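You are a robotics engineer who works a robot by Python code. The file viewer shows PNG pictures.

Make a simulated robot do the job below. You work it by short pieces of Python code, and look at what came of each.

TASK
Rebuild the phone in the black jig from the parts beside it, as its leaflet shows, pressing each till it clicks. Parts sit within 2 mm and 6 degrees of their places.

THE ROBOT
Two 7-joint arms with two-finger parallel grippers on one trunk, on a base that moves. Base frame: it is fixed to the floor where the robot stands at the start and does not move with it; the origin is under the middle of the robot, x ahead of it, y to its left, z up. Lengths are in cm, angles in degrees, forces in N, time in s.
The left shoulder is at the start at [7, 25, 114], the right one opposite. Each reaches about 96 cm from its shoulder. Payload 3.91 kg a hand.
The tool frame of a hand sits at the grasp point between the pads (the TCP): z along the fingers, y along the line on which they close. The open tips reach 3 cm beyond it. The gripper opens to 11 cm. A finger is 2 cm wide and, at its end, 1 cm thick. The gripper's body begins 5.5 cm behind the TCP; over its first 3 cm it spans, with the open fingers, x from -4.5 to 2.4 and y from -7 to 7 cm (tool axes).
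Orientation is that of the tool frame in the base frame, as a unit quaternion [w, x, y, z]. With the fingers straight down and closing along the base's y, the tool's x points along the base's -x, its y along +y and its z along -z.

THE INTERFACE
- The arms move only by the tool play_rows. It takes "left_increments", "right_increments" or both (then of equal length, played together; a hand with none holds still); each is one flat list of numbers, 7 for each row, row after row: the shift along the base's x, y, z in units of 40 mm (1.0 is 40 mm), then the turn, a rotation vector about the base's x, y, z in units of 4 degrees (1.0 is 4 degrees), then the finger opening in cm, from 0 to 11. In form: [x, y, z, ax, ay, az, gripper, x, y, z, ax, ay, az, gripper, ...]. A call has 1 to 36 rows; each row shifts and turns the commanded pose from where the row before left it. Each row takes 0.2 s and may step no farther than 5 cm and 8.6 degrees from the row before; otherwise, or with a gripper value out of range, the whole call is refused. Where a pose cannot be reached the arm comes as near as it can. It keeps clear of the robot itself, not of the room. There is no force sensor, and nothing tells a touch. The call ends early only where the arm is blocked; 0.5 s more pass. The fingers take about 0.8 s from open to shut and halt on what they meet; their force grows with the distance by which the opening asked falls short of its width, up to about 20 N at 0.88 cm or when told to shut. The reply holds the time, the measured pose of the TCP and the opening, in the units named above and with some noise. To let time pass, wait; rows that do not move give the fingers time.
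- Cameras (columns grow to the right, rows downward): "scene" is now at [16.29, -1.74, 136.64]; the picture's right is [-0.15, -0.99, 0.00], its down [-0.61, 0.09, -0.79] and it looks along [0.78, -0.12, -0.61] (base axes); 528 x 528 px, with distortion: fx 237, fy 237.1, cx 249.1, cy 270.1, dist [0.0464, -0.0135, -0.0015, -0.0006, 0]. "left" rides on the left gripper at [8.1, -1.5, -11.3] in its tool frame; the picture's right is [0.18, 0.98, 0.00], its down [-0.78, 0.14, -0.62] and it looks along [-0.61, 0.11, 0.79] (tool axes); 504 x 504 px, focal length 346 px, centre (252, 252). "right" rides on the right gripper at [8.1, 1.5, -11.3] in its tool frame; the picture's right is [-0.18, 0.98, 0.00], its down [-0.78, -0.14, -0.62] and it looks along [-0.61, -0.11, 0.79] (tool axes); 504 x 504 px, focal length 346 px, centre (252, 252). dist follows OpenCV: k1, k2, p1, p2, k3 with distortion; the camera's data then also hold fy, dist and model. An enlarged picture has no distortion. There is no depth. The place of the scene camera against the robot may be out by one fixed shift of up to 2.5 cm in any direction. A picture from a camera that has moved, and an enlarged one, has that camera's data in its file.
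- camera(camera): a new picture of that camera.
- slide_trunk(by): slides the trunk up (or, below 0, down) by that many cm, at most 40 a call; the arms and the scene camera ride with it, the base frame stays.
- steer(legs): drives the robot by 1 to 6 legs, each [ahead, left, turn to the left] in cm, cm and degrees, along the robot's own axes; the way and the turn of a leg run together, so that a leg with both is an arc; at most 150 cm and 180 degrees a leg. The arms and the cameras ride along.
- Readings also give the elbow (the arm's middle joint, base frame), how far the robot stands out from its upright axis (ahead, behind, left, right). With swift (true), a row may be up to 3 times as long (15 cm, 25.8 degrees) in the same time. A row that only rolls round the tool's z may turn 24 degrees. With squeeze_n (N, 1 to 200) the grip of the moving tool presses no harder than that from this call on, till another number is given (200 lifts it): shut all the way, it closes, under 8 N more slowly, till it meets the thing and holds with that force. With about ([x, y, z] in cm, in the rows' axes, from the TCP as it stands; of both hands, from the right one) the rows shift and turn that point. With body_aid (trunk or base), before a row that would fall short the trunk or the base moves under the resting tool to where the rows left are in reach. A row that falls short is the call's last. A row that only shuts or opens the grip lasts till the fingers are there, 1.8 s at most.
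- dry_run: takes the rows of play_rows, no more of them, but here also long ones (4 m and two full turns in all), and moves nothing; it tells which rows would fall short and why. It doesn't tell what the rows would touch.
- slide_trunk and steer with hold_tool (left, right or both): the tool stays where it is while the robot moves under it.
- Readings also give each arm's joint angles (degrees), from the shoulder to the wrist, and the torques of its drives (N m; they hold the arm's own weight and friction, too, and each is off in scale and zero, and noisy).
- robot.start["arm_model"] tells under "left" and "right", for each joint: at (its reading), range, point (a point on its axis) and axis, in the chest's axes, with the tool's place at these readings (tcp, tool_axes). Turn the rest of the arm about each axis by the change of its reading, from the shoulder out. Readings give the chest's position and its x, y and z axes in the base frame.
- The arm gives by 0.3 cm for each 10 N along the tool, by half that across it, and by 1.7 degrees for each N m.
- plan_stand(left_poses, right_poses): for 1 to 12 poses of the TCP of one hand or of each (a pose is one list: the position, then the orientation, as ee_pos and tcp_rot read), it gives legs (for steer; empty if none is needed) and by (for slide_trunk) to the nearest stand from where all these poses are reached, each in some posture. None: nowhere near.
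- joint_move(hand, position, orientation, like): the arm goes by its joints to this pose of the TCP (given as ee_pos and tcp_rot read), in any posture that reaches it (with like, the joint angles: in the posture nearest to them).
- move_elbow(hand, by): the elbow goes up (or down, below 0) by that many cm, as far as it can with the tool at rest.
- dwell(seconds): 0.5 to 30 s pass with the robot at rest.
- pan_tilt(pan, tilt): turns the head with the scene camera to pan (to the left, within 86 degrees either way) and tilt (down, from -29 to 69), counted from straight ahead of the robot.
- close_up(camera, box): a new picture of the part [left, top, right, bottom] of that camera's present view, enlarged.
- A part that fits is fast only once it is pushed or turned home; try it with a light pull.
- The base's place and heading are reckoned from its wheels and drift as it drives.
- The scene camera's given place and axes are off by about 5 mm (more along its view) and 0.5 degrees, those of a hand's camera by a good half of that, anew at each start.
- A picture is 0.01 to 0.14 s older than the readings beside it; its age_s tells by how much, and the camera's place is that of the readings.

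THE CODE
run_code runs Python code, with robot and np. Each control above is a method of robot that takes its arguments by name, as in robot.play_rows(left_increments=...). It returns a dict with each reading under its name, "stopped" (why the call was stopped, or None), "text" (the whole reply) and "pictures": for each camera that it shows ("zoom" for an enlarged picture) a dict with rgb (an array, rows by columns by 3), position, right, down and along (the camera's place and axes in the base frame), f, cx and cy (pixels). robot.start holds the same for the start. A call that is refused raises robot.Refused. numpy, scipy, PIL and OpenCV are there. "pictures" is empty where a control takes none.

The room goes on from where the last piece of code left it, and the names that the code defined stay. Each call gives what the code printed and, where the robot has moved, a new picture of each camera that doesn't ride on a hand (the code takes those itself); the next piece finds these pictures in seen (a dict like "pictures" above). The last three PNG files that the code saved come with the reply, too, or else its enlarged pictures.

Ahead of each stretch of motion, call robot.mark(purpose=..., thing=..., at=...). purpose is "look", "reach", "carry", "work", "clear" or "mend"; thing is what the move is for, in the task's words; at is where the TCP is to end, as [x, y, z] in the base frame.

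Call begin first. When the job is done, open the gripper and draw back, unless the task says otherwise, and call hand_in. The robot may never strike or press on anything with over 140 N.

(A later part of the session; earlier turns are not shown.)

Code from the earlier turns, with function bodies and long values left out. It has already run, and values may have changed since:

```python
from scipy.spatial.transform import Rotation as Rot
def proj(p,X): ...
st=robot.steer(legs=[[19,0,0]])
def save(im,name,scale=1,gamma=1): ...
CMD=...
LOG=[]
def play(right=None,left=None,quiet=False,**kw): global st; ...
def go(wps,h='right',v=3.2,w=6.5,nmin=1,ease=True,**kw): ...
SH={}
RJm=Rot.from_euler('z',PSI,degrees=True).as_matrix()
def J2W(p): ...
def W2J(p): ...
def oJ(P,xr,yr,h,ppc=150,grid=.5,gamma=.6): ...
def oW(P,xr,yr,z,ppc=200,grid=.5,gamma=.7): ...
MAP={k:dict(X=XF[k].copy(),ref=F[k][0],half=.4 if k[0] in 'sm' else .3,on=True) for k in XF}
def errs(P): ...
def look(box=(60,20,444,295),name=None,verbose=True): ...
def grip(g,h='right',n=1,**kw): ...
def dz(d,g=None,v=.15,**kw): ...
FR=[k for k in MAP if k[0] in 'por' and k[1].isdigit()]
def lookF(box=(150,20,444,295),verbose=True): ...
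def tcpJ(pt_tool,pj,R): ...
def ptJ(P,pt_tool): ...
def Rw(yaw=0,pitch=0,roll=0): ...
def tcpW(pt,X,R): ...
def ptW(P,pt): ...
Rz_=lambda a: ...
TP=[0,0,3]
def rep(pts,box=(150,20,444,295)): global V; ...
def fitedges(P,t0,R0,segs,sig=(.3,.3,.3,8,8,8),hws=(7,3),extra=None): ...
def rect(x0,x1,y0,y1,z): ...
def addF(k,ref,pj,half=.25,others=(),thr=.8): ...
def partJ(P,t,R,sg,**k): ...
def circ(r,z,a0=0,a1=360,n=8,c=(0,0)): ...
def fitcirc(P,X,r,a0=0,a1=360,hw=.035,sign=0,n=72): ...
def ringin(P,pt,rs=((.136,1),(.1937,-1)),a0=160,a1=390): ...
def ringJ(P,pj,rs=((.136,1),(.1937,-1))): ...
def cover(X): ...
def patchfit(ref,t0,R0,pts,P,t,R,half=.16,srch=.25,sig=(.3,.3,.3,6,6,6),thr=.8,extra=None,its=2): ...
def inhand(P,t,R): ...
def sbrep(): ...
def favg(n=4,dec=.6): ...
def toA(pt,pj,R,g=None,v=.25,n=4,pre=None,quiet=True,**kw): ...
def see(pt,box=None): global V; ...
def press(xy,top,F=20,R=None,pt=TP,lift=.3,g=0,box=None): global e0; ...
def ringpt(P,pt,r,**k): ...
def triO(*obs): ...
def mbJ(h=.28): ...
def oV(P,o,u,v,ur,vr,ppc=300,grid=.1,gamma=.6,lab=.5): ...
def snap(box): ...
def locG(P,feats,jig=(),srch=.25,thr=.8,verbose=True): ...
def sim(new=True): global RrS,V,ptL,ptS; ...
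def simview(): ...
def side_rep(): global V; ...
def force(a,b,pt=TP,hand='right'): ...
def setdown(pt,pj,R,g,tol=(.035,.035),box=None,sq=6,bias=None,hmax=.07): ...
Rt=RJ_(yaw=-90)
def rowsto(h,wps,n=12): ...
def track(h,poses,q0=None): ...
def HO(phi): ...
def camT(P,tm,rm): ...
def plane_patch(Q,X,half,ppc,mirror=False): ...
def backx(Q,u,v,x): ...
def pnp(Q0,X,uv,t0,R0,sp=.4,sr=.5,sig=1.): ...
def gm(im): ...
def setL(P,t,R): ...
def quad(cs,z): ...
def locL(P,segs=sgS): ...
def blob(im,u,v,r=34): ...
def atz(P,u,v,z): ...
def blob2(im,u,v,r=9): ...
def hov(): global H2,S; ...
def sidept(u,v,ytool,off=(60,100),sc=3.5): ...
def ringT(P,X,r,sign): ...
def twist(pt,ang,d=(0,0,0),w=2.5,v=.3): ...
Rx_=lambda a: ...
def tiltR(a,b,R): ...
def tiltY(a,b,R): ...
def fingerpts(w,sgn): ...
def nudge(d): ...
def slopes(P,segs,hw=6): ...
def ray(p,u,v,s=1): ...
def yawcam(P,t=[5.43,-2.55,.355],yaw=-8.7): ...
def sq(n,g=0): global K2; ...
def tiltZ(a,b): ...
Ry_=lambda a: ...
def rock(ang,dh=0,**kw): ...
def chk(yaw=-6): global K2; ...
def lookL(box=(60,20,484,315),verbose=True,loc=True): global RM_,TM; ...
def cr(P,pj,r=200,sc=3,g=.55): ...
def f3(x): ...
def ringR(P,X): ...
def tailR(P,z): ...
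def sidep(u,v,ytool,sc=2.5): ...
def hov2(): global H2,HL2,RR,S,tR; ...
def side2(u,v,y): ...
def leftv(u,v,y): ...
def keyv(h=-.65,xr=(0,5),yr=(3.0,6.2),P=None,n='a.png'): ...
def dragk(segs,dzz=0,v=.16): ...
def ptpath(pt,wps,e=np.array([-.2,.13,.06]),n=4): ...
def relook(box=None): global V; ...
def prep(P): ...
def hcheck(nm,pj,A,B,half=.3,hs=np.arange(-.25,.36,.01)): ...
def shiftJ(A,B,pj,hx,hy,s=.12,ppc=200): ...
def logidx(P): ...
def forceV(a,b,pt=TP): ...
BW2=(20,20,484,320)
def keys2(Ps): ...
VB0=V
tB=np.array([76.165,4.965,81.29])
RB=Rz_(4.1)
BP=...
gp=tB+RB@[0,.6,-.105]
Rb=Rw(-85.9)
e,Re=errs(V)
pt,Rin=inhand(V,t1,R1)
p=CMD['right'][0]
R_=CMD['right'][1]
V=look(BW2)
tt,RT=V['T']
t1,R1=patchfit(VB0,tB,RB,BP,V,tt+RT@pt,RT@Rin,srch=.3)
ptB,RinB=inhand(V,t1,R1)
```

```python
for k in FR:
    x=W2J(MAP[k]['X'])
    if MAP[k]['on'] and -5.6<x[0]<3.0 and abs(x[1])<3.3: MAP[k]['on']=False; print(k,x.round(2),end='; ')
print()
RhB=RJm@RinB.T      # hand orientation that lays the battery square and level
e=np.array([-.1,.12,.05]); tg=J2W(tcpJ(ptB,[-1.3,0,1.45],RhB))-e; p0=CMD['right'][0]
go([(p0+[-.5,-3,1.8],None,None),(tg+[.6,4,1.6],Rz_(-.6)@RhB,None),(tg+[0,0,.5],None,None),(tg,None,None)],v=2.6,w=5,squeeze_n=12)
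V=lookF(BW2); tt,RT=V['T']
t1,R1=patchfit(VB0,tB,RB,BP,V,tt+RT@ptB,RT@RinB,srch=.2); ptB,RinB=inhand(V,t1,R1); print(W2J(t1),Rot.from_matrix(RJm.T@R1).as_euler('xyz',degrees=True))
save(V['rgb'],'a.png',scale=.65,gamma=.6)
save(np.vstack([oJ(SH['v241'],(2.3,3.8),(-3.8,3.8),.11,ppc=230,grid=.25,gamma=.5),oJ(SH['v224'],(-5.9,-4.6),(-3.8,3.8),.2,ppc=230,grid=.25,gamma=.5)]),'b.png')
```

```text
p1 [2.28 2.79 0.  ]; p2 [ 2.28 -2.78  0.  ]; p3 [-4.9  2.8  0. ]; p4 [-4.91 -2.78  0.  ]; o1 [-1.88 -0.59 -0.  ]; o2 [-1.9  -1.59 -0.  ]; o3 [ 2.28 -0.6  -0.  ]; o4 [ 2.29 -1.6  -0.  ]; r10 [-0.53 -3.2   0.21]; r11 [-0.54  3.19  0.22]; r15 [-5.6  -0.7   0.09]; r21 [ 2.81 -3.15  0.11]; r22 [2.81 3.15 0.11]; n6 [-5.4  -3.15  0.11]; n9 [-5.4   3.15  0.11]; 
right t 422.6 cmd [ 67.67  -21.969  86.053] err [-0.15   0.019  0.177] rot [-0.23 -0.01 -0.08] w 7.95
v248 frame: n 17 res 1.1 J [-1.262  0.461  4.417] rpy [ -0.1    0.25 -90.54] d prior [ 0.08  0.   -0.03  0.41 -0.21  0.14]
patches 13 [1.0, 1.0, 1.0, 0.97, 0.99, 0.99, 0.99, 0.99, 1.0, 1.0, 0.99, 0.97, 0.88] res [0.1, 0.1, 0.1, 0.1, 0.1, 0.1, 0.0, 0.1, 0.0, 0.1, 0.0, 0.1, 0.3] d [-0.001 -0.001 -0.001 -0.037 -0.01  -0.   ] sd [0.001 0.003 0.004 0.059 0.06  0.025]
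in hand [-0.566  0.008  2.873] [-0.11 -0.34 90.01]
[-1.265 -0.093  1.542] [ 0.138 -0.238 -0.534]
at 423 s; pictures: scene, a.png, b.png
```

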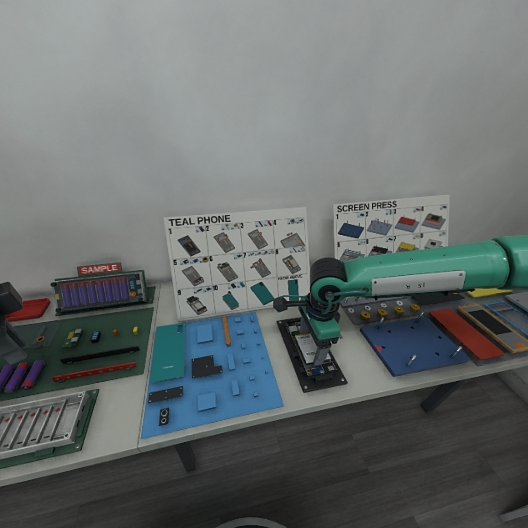

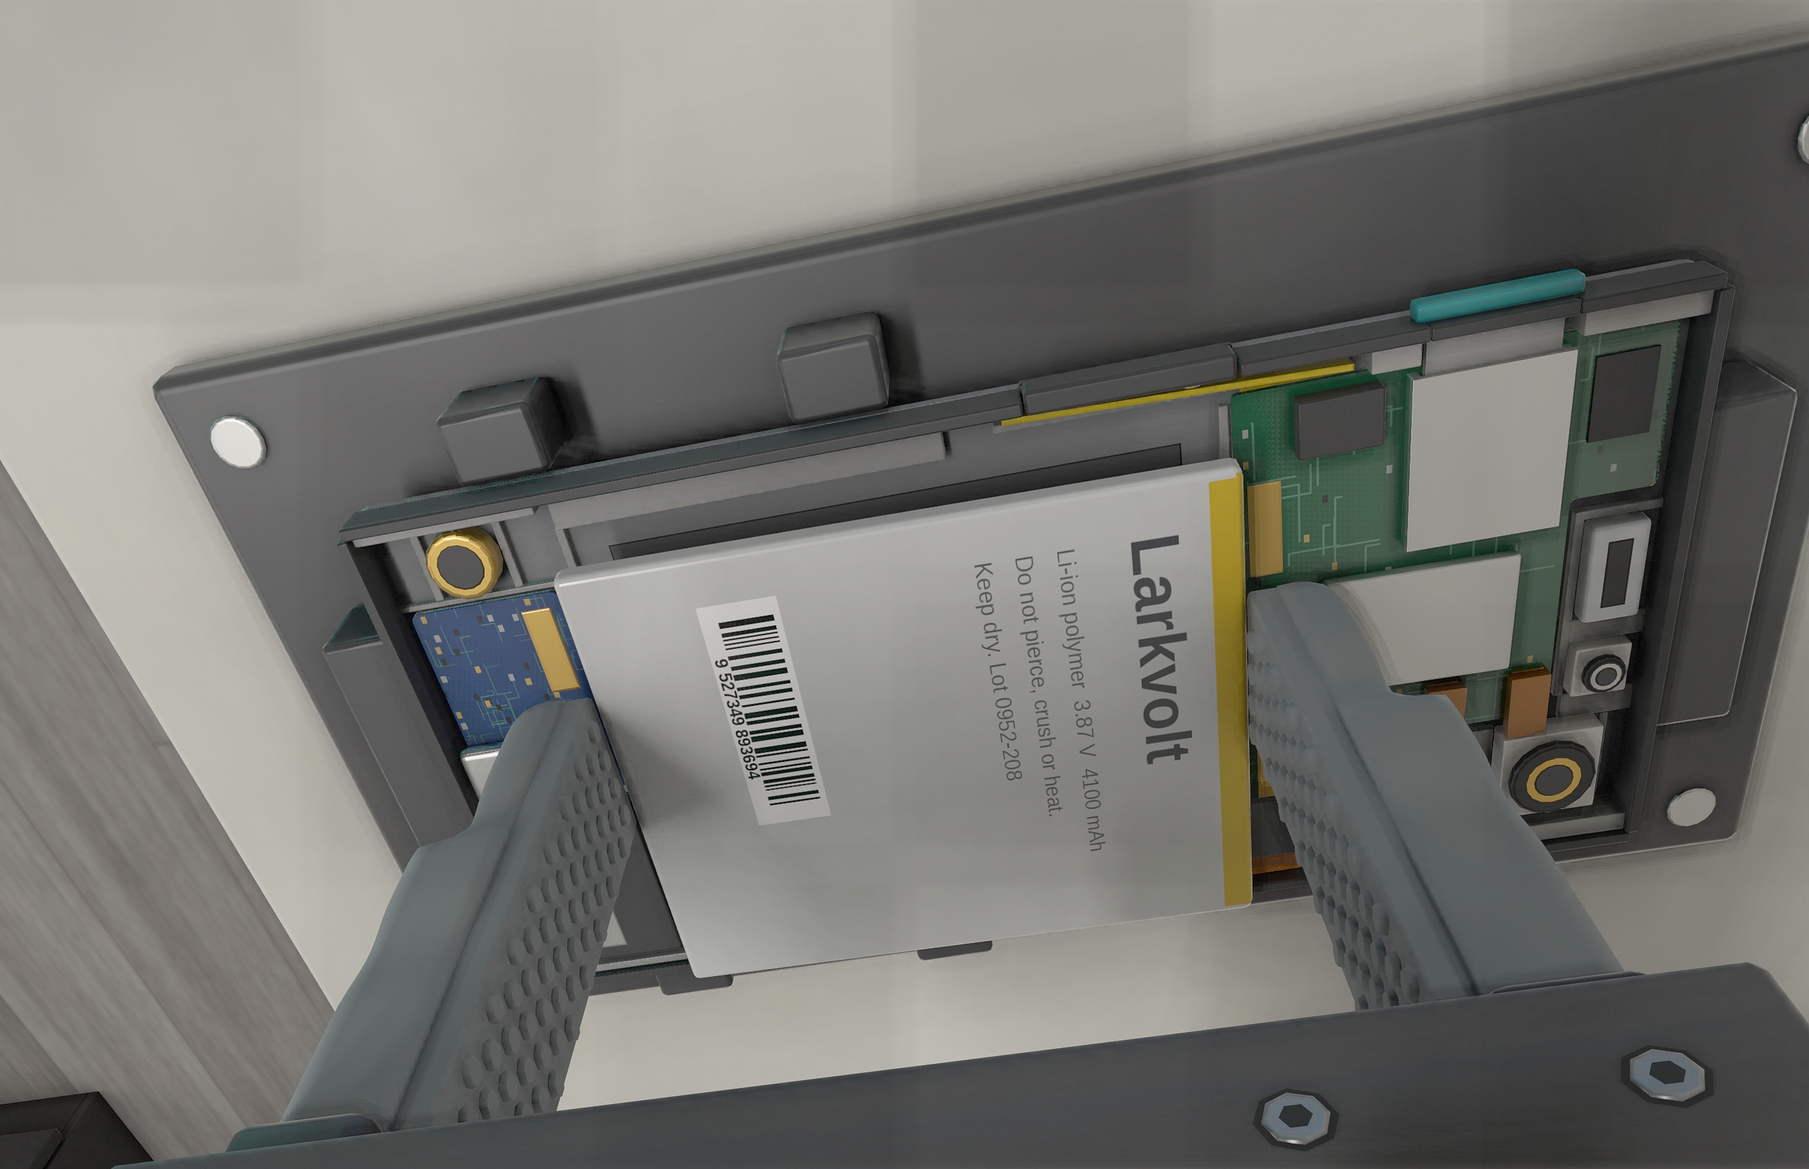

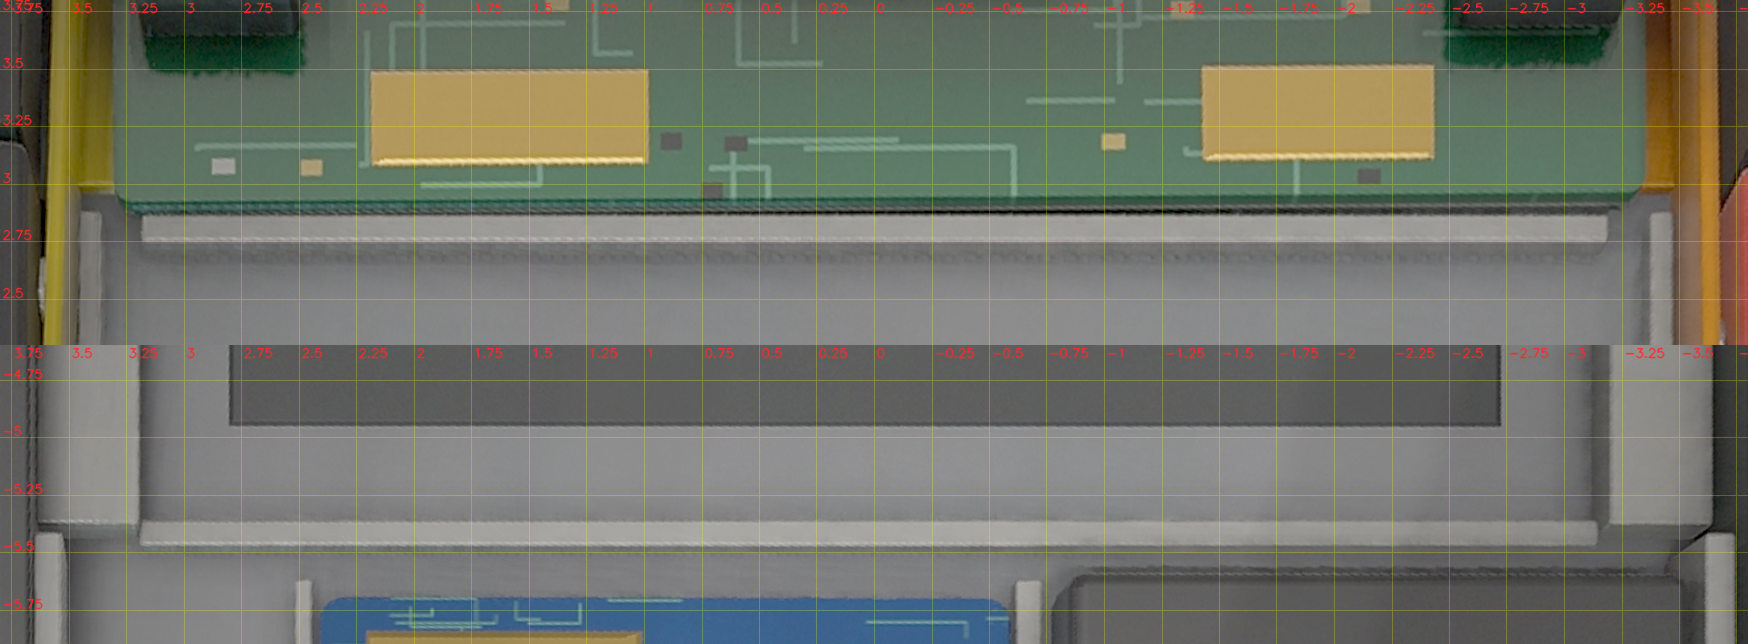

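```python
def partto(pt,Rin,pj,gain=(1,1,1),rot=1.,Rdes=None,v=.3,g=None,**kw):
    """move the held part from where the last picture shows it to pj, square and level"""
    tt,RT=V['T']; Rp=RT@Rin; dR=Rot.from_rotvec(rot*Rot.from_matrix((RJm if Rdes is None else Rdes)@Rp.T).as_rotvec()).as_matrix()
    d=RJm@((np.array(pj)-ptJ(V,pt))*np.array(gain)); p,R,_=CMD['right']; c=p+R@pt+d; Rn=dR@R
    return go([(c-Rn@pt,Rn,g)],v=v,quiet=True,**kw)
def partsee(pt,Rin,box=None):
    global V
    V=lookF(box or BW2,verbose=False); q=ptJ(V,pt); a=Rot.from_matrix(RJm.T@V['T'][1]@Rin).as_euler('xyz',degrees=True).round(2); print('t',st['time'],q,a,'e',errs(V)[0]); return q,a
partto(ptB,RinB,[-1.3,0,.74],gain=(.8,.8,.97),rot=.8); q,a=partsee(ptB,RinB); i0=len(LOG)-1
save(oJ(V,(-5.8,3.8),(-3.9,3.9),.22,ppc=170,grid=.5,gamma=.55),'a.png')
```

```text
t 423.8 [-1.305 -0.003  0.642] [-0.56  0.01 -0.07] e [-0.078  0.066  0.016]
at 424 s; pictures: scene, a.png
```

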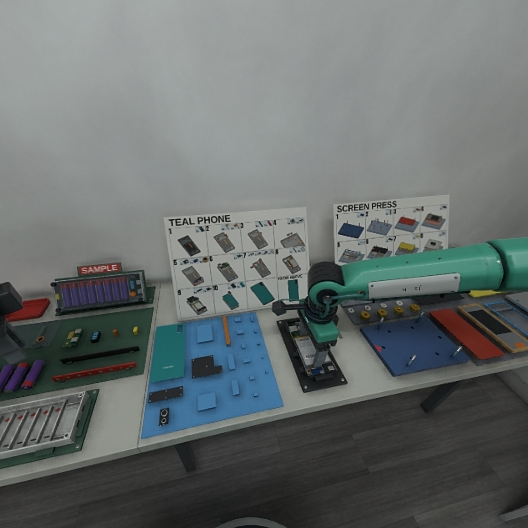

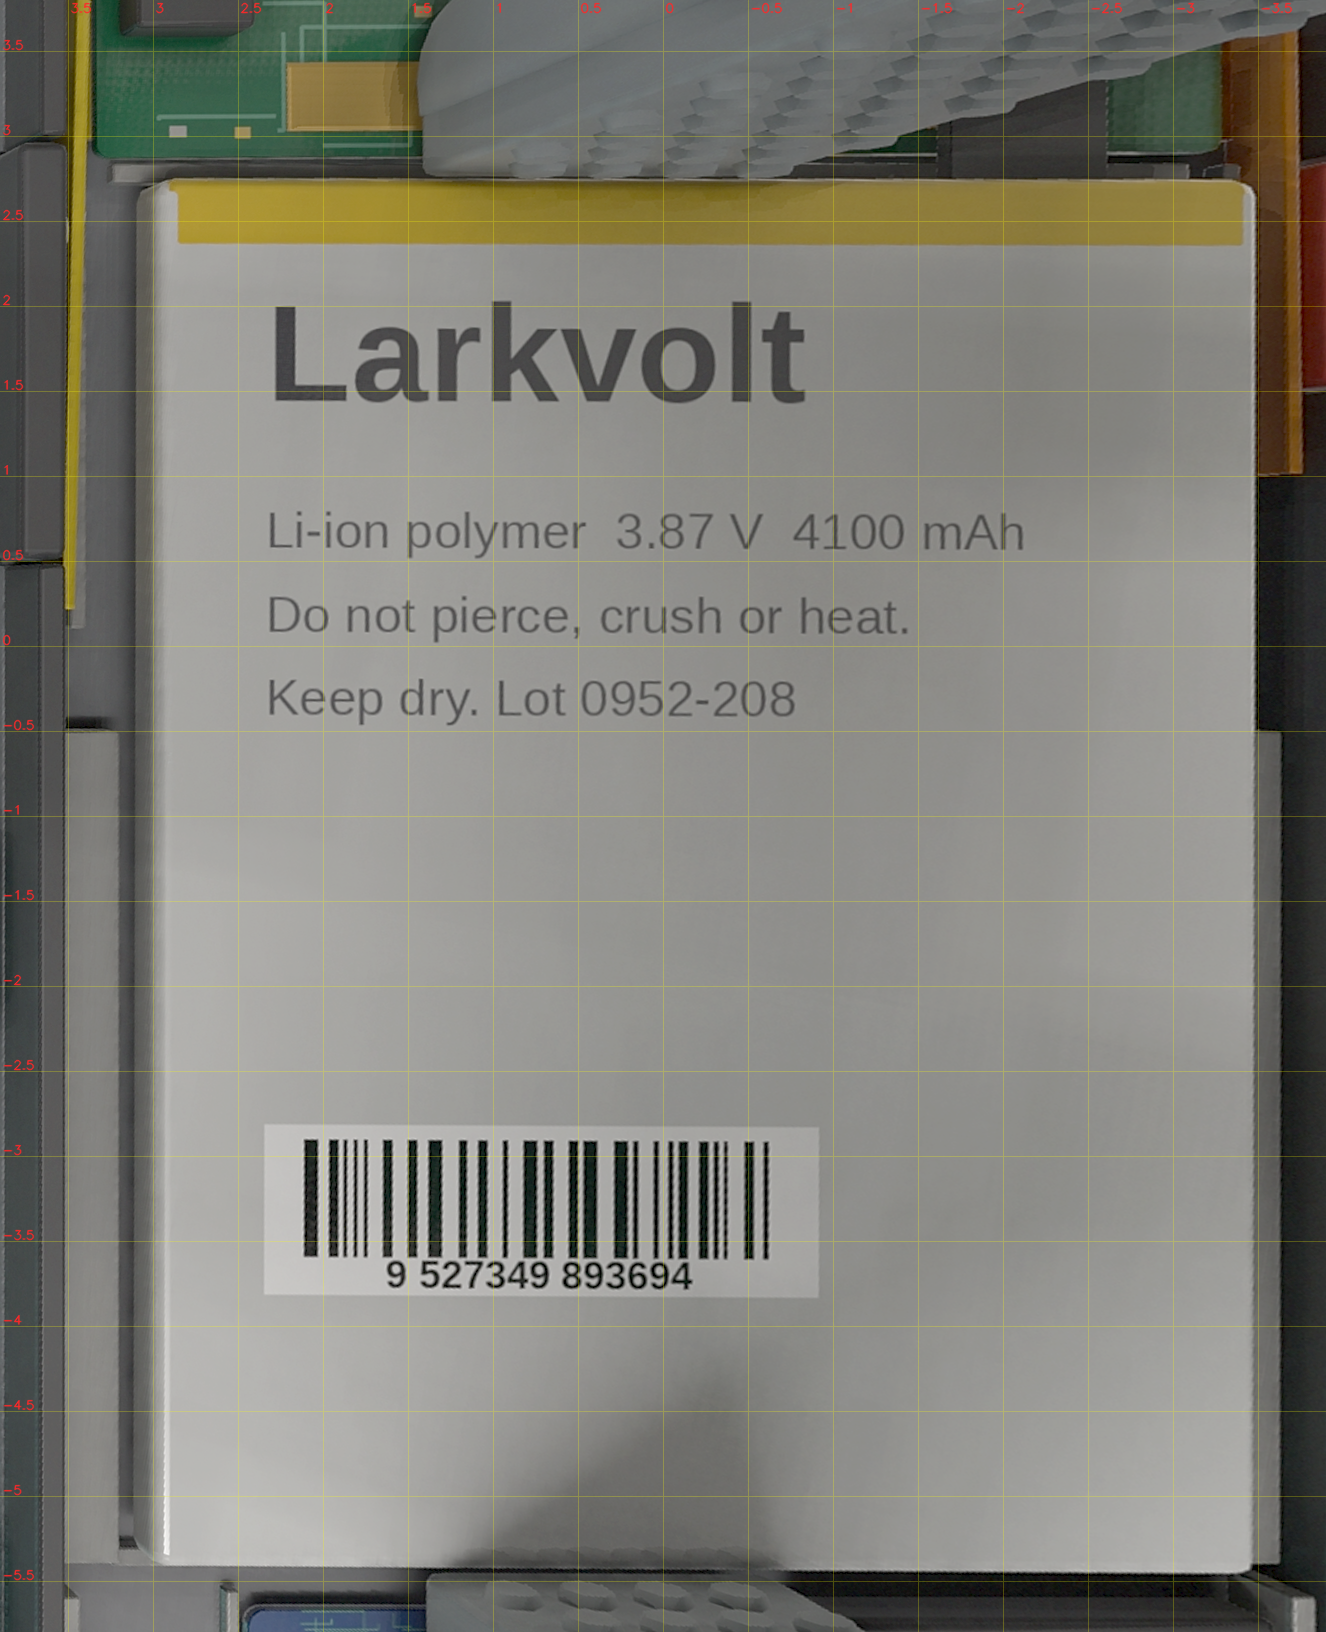

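```python
partto(ptB,RinB,[-1.3,0,.53],gain=(.5,.5,1),rot=.5); q,a=partsee(ptB,RinB); force(i0,len(LOG)-1)
if abs(q[0]+1.3)<.05 and abs(q[1])<.06 and q[2]<.62:
    grip(8.35,squeeze_n=6,quiet=True); q,a=partsee(ptB,RinB)
tt,RT=V['T']; t1,R1=patchfit(VB0,tB,RB,BP,V,tt+RT@ptB,RT@RinB,srch=.2); print(W2J(t1),Rot.from_matrix(RJm.T@R1).as_euler('xyz',degrees=True),st['right_width'])
save(oJ(V,(-5.8,3.8),(-3.9,3.9),.22,ppc=130,grid=.5,gamma=.55),'a.png')
```

```text
t 424.4 [-1.319 -0.009  0.538] [-0.08 -0.05 -0.05] e [-0.095  0.047  0.026]
424.4 [-0.56  0.56 -0.1   0.3   0.08 -0.01 -0.07] F [ 0.4 -0.1  0.6] res [-0.17  0.6   0.19  0.13 -0.01 -0.03 -0.07]
t 425.3 [-1.37  -0.018  0.571] [-0.1   0.01 -0.04] e [-0.144  0.037  0.059]
patches 13 [1.0, 1.0, 1.0, 0.97, 0.99, 0.99, 0.99, 0.99, 1.0, 1.0, 0.99, 0.99, 0.94] res [0.1, 0.1, 0.1, 0.2, 0.1, 0.1, 0.1, 0.1, 0.0, 0.1, 0.0, 0.1, 0.4] d [ 0.043  0.035 -0.039  0.274 -0.214  0.199] sd [0.001 0.003 0.004 0.064 0.06  0.025]
[-1.326  0.014  0.532] [ 0.162 -0.221  0.157] 8.35
at 425 s; pictures: scene, a.png
```

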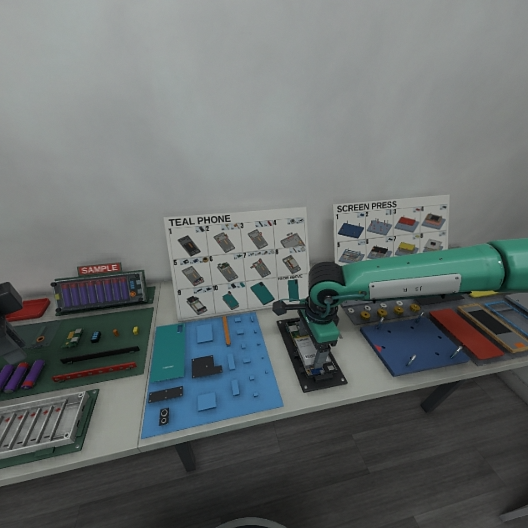

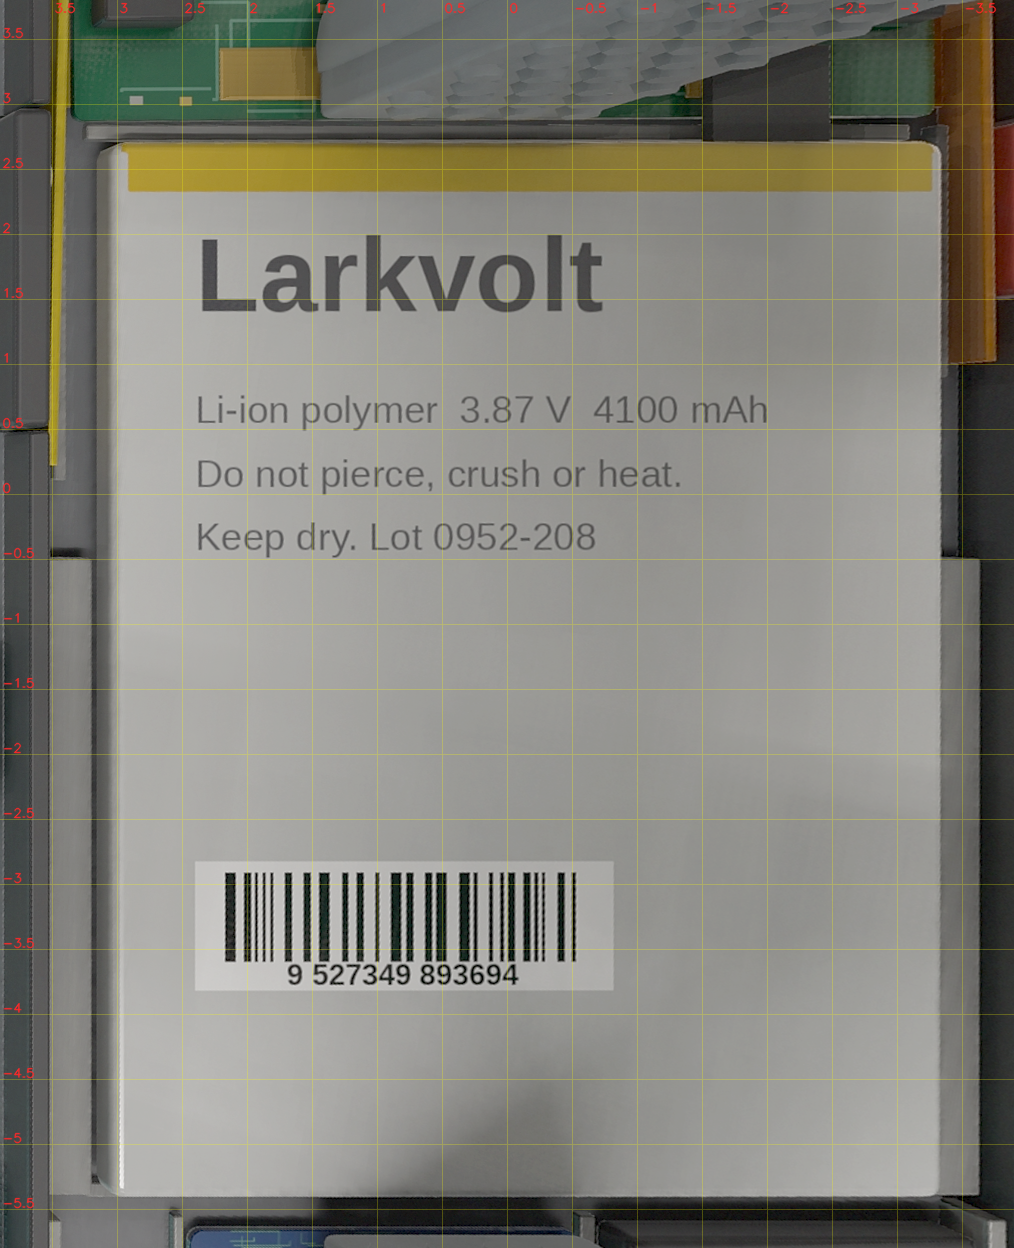

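```python
e,Re=favg(3); e0=e[2]; p0=CMD['right'][0]; tBJ,RBJ=t1,R1
up=J2W(tcpJ(TP,[-1.25,-.1,1.0],Rt))-e
robot.mark(purpose='work',thing='battery',at=list((up-[0,0,1.0]).round(1)))
go([(p0+[0,0,.55],None,None),(up+[0,0,.1],Re.T@Rt,4.0),(up,None,4.0)],v=.3,nmin=6,quiet=True,squeeze_n=20); i0=len(LOG)-1; print(st['right_width'])
dz(-.36-.55,v=.28,quiet=True); rep([TP],BW2); force(i0,len(LOG)-1)
t1,R1=patchfit(VB0,tB,RB,BP,V,tBJ,RBJ,srch=.2); print(W2J(t1),Rot.from_matrix(RJm.T@R1).as_euler('xyz',degrees=True))
save(V['rgb'],'a.png',scale=.5,gamma=.6)
```

```text
3.92
428.0 F 13.8 [-1.233 -0.092  0.503] [  0.22  -0.02 -90.09] [14.27, -0.78, 5.71, 2.04, 0.19, -0.18, -0.07]
428.0 [-4.38  0.39 -3.31  0.39  0.29 -0.04 -0.15] F [ 1.2 -0.5  9.5] res [-0.05  0.63  0.05  0.07  0.   -0.04 -0.15]
patches 8 [1.0, 0.72, -0.13, 0.49, 0.99, 0.99, 0.98, 0.99, 0.34, 1.0, 0.96, 0.99, 0.26] res [0.2, 0.1, 0.1, 0.1, 0.1, 0.1, 0.2, 0.2] d [ 0.036  0.007 -0.107 -0.041 -0.081 -0.083] sd [0.001 0.003 0.006 0.09  0.121 0.044]
[-1.29   0.019  0.425] [ 0.117 -0.3    0.075]
at 428 s; pictures: scene, a.png
```

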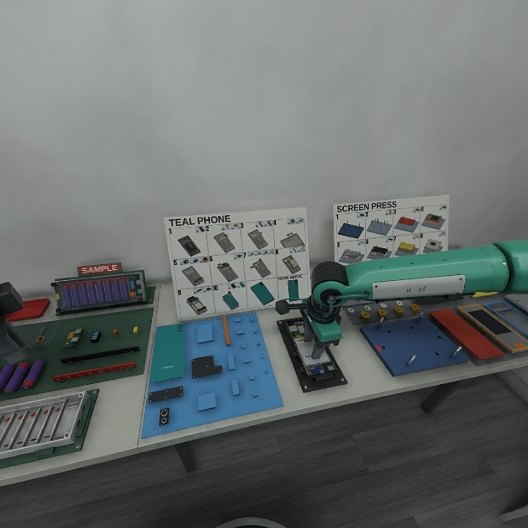

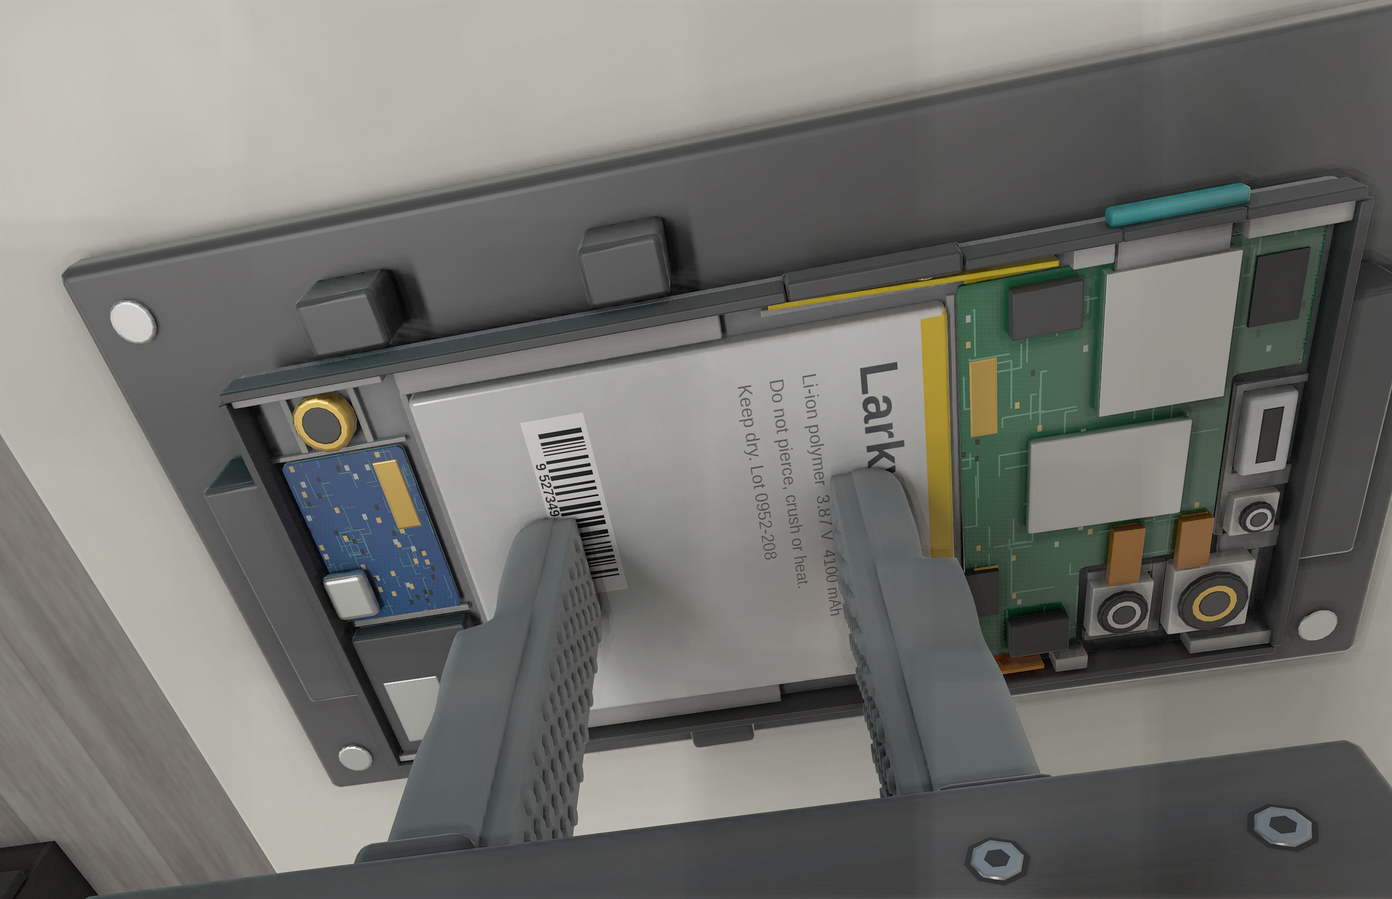

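```python
dz(-.38,v=.28,quiet=True); rep([TP],BW2); force(i0,len(LOG)-1)
t1,R1=patchfit(VB0,tB,RB,BP,V,t1,R1,srch=.15); print(W2J(t1),Rot.from_matrix(RJm.T@R1).as_euler('xyz',degrees=True)); tBJ,RBJ=t1,R1; VBP=V
save(np.hstack([oW(P,(72.2,83.3),(-2.6,0),81.19,ppc=170,grid=.5) for P in (VB0,SH['v161'],SH['v162'])]),'a.png')
im,o=cr(VB0,W2J(np.array([72.9,-1.55,81.0])),r=100,sc=5,g=.5); im2,o=cr(VB0,W2J(np.array([82.2,-1.1,81.0])),r=100,sc=5,g=.5); save(np.hstack([im,im2]),'b.png')
im,o=cr(SH['v221'],W2J(np.array([72.9,-1.55,80.8])),r=70,sc=6,g=.5) if proj(SH['v221'],np.array([72.9,-1.55,80.8]))[1]>70 else (None,None)
print(proj(SH['v221'],np.array([72.9,-1.55,80.8])))
```

```text
429.0 F 26.3 [-1.233 -0.092  0.499] [  0.22   0.01 -90.09] [11.12, -2.12, 3.1, 1.52, 0.06, -0.6, 0.09]
429.0 [-7.53 -0.95 -5.92 -0.13  0.16 -0.46  0.01] F [-0.2 -2.1 18.7] res [ 0.19 -0.09 -0.22 -0.04  0.01 -0.    0.01]
patches 8 [1.0, 0.7, -0.07, 0.49, 0.98, 0.99, 0.98, 0.99, 0.34, 1.0, 0.97, 0.99, -0.13] res [0.2, 0.1, 0.1, 0.1, 0.1, 0.1, 0.2, 0.2] d [ 0.    -0.    -0.001 -0.021 -0.004  0.002] sd [0.001 0.003 0.006 0.09  0.121 0.044]
[-1.29   0.019  0.424] [ 0.095 -0.303  0.077]
[1815.024   22.376]
at 429 s; pictures: scene, a.png, b.png
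```

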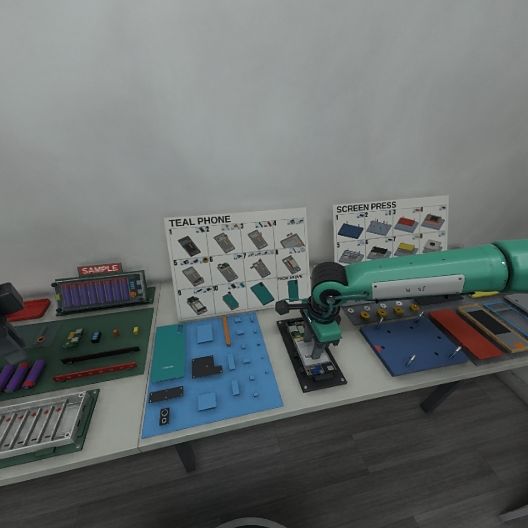

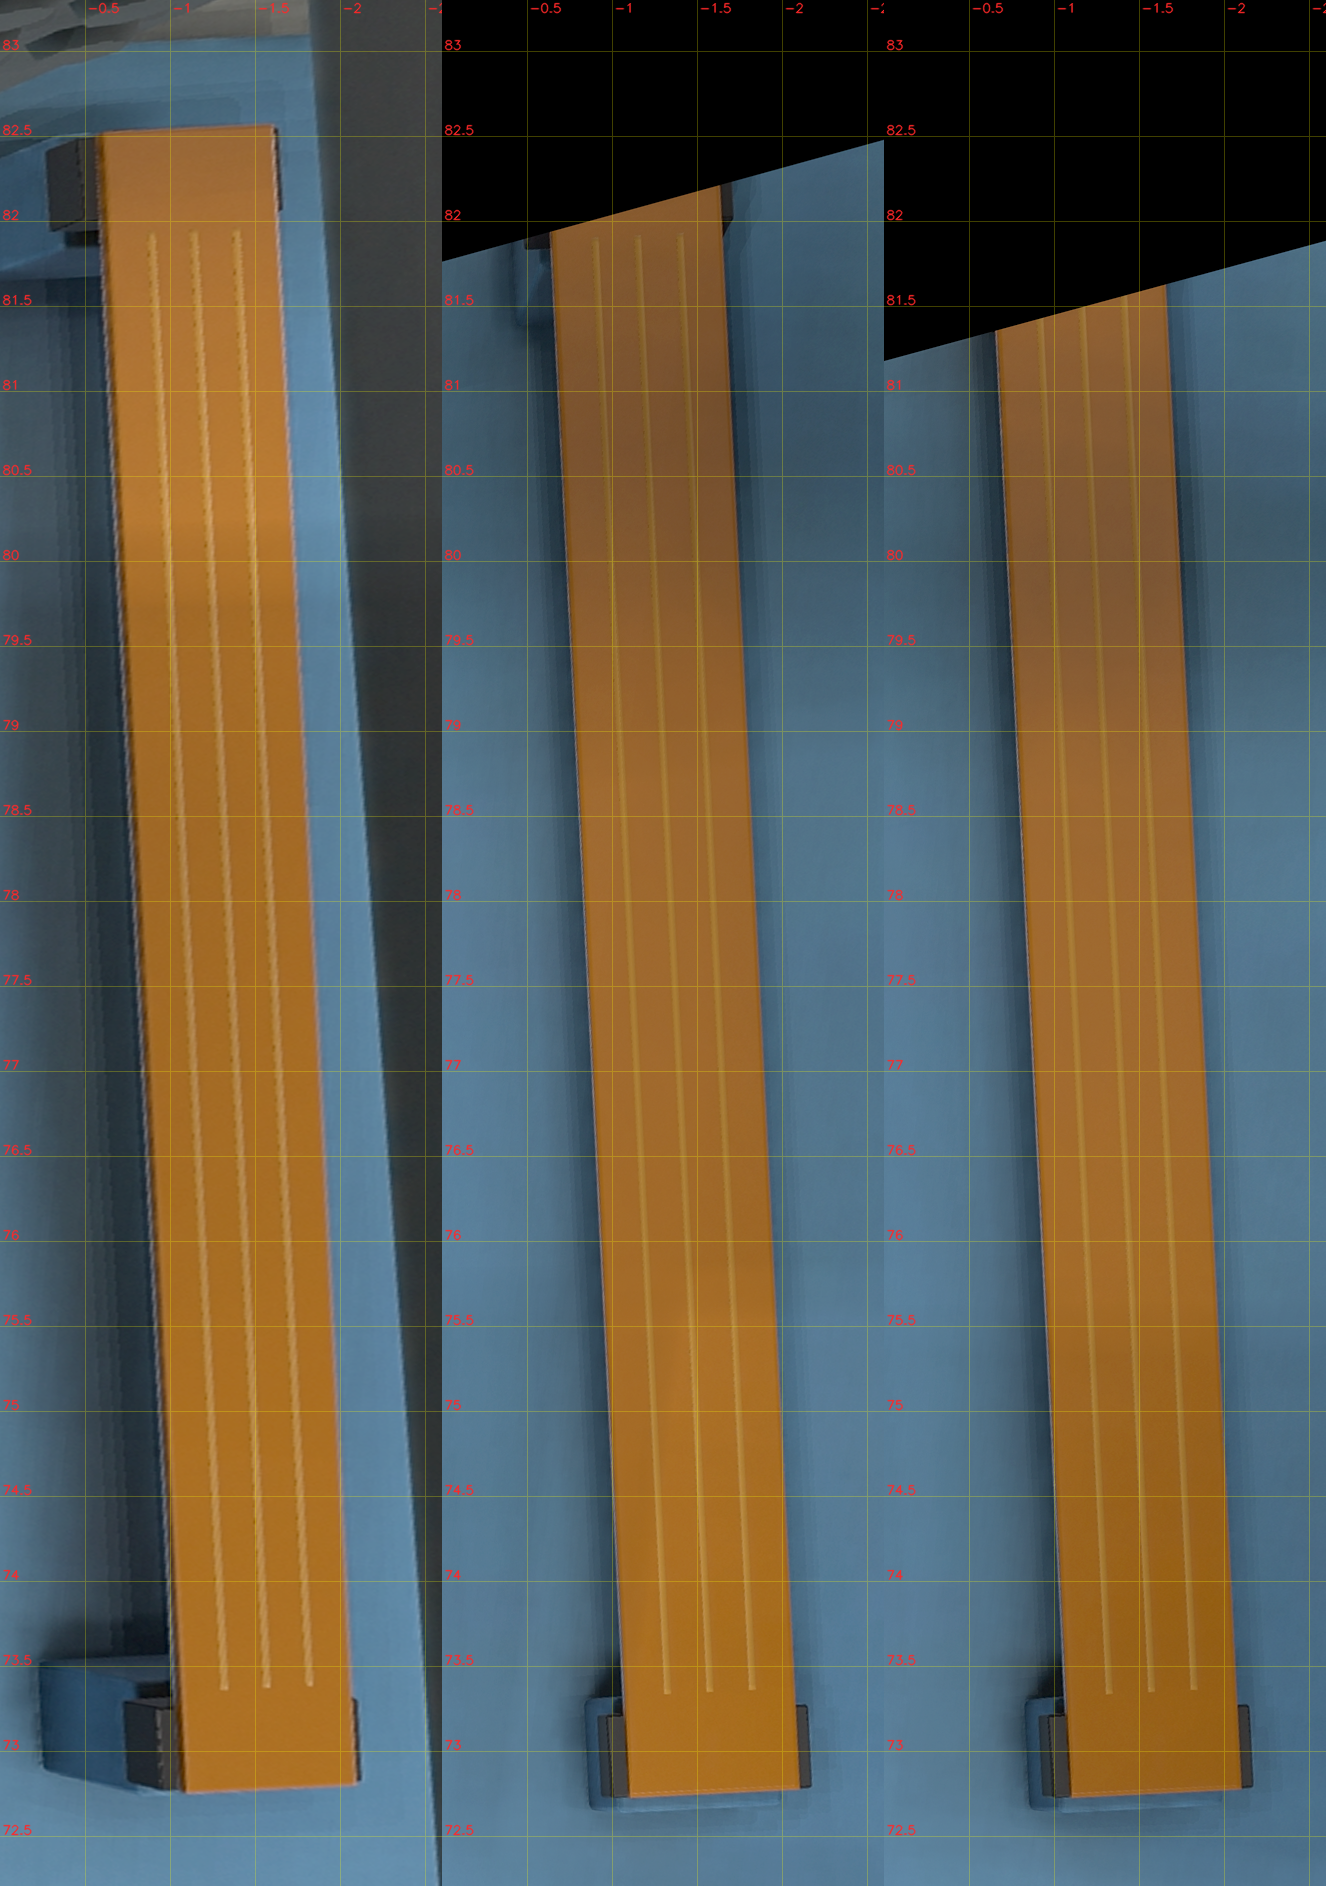

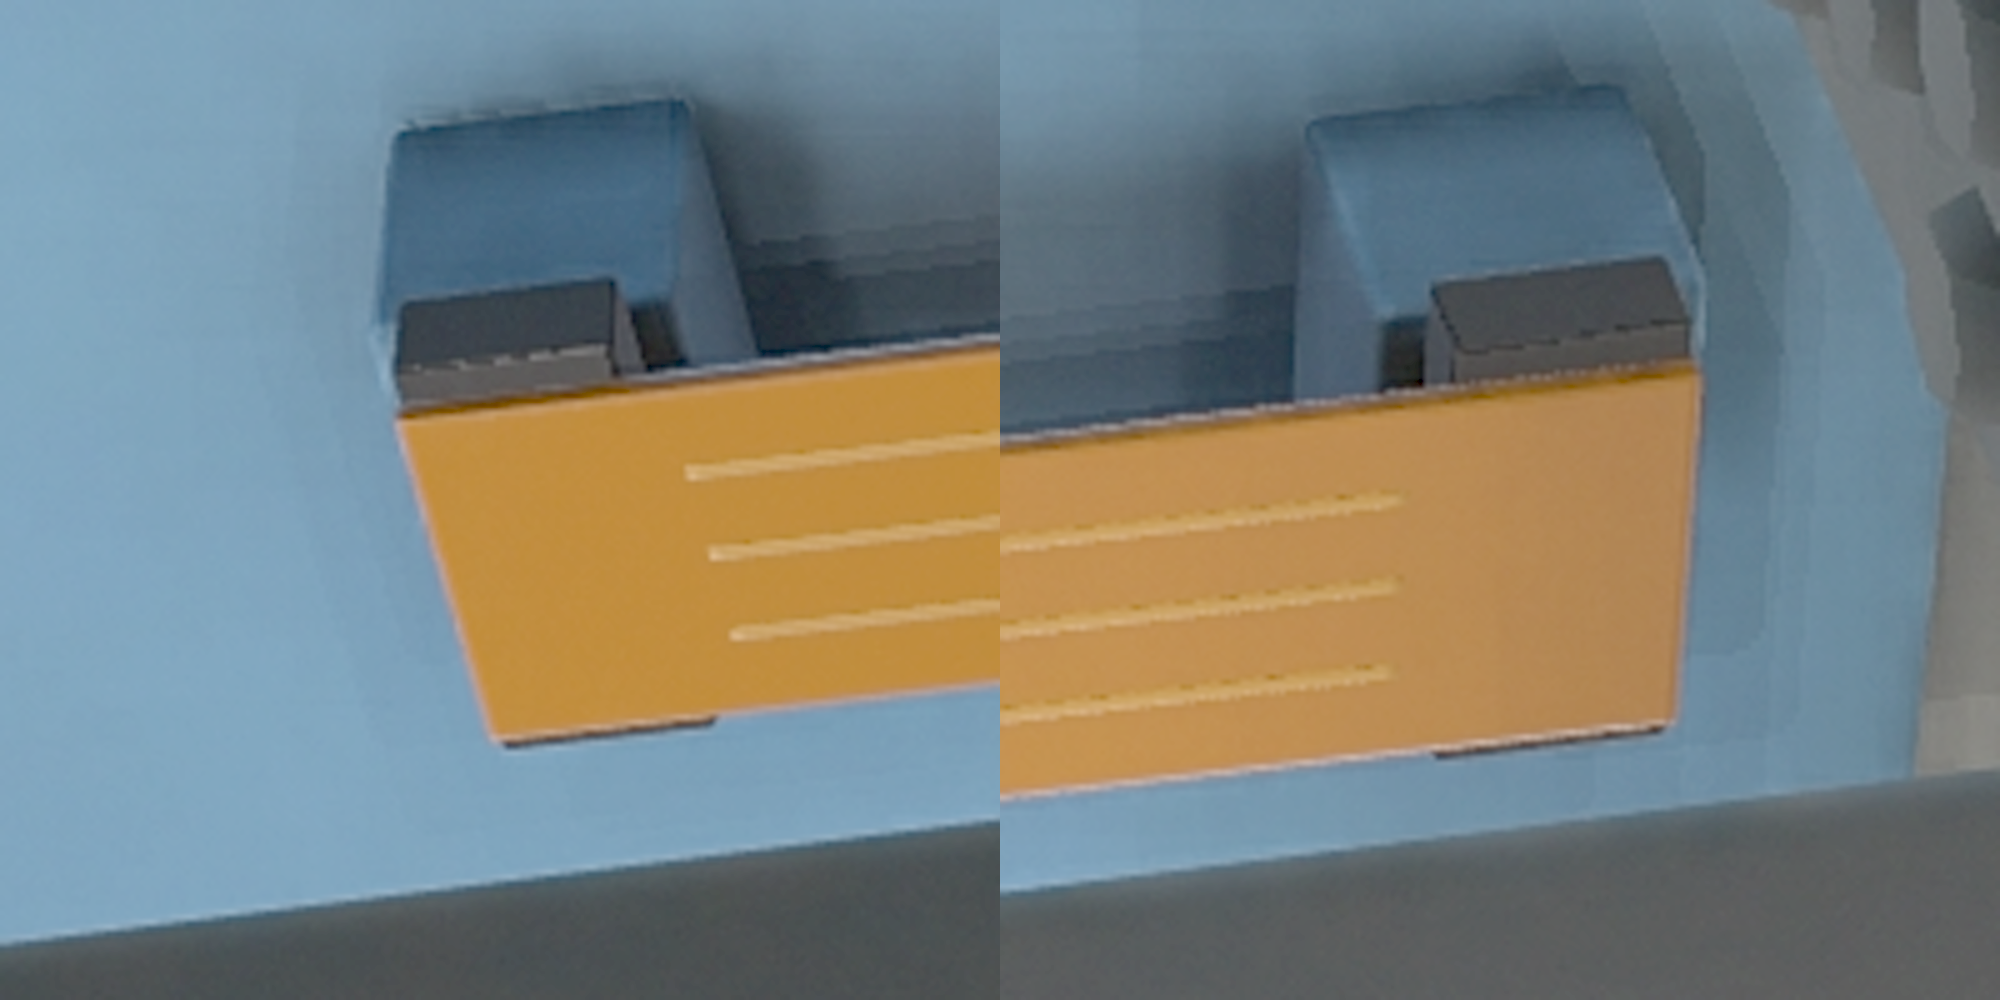

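```python
p0=CMD['right'][0]
robot.mark(purpose='clear',thing='battery',at=list((p0+[.5,1.5,3.2]).round(1)))
go([(p0+[0,0,1.1],None,None),(p0+[.5,1.5,3.2],Rz_(15)@CMD['right'][1],3.6)],v=1.3,quiet=True)
V=lookF(BW2); t1,R1=patchfit(VB0,tB,RB,BP,V,tBJ,RBJ,srch=.15); print(W2J(t1),Rot.from_matrix(RJm.T@R1).as_euler('xyz',degrees=True)); VBU=V
tC=np.array([77.645,-1.35,81.19]); RC=Rz_(2.9); Rb=Rw(2.9); eW=np.array([-.18,.16,0])
tg=tcpW(TP,tC+[0,0,1.0],Rb)-eW
robot.mark(purpose='reach',thing='long cable',at=list((tg-[0,0,1.1]).round(1)))
go([(tg+[-1,-3,2.6],Rb,1.8),(tg,None,None)],v=2.8,w=7.5)
V=look(BW2); print(ptW(V,TP)); VCa=V
save(V['rgb'],'a.png',scale=.6,gamma=.7)
save(oW(V,(72.2,83.3),(-2.6,0),81.19,ppc=170,grid=.5),'b.png')
```

```text
v254 frame: n 23 res 0.8 J [-0.752  1.303  5.959] rpy [  0.06   0.03 -75.04] d prior [ 0.06 -0.    0.05  0.16 -0.28  0.11]
patches 9 [0.99, 0.17, 0.64, 0.97, 0.97, 0.99, 0.96, 0.99, 0.2, 1.0, 0.06, 0.99, 0.95] res [0.2, 0.2, 0.1, 0.1, 0.2, 0.0, 0.1, 0.2, 0.4] d [-0.    -0.007 -0.017  0.232 -0.062  0.063] sd [0.001 0.004 0.008 0.084 0.104 0.033]
[-1.29   0.012  0.407] [ 0.324 -0.377  0.138]
right t 433.7 cmd [77.825 -1.51  85.19 ] err [-0.155  0.01  -0.04 ] rot [-0.11 -0.12  0.08] w 1.78
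v255 n 2 res med 1.5 {'cab': 2.1} d prior [-0.01 -0.04  0.02 -0.01  0.   -0.  ] 
  T [77.664 -1.54  85.172] rpy [-0.13 -0.11  2.98] | T-cmd [-0.161 -0.03  -0.018] [-0.12 -0.11  0.08]
[77.67  -1.546 82.172]
at 434 s; pictures: scene, a.png, b.png
```

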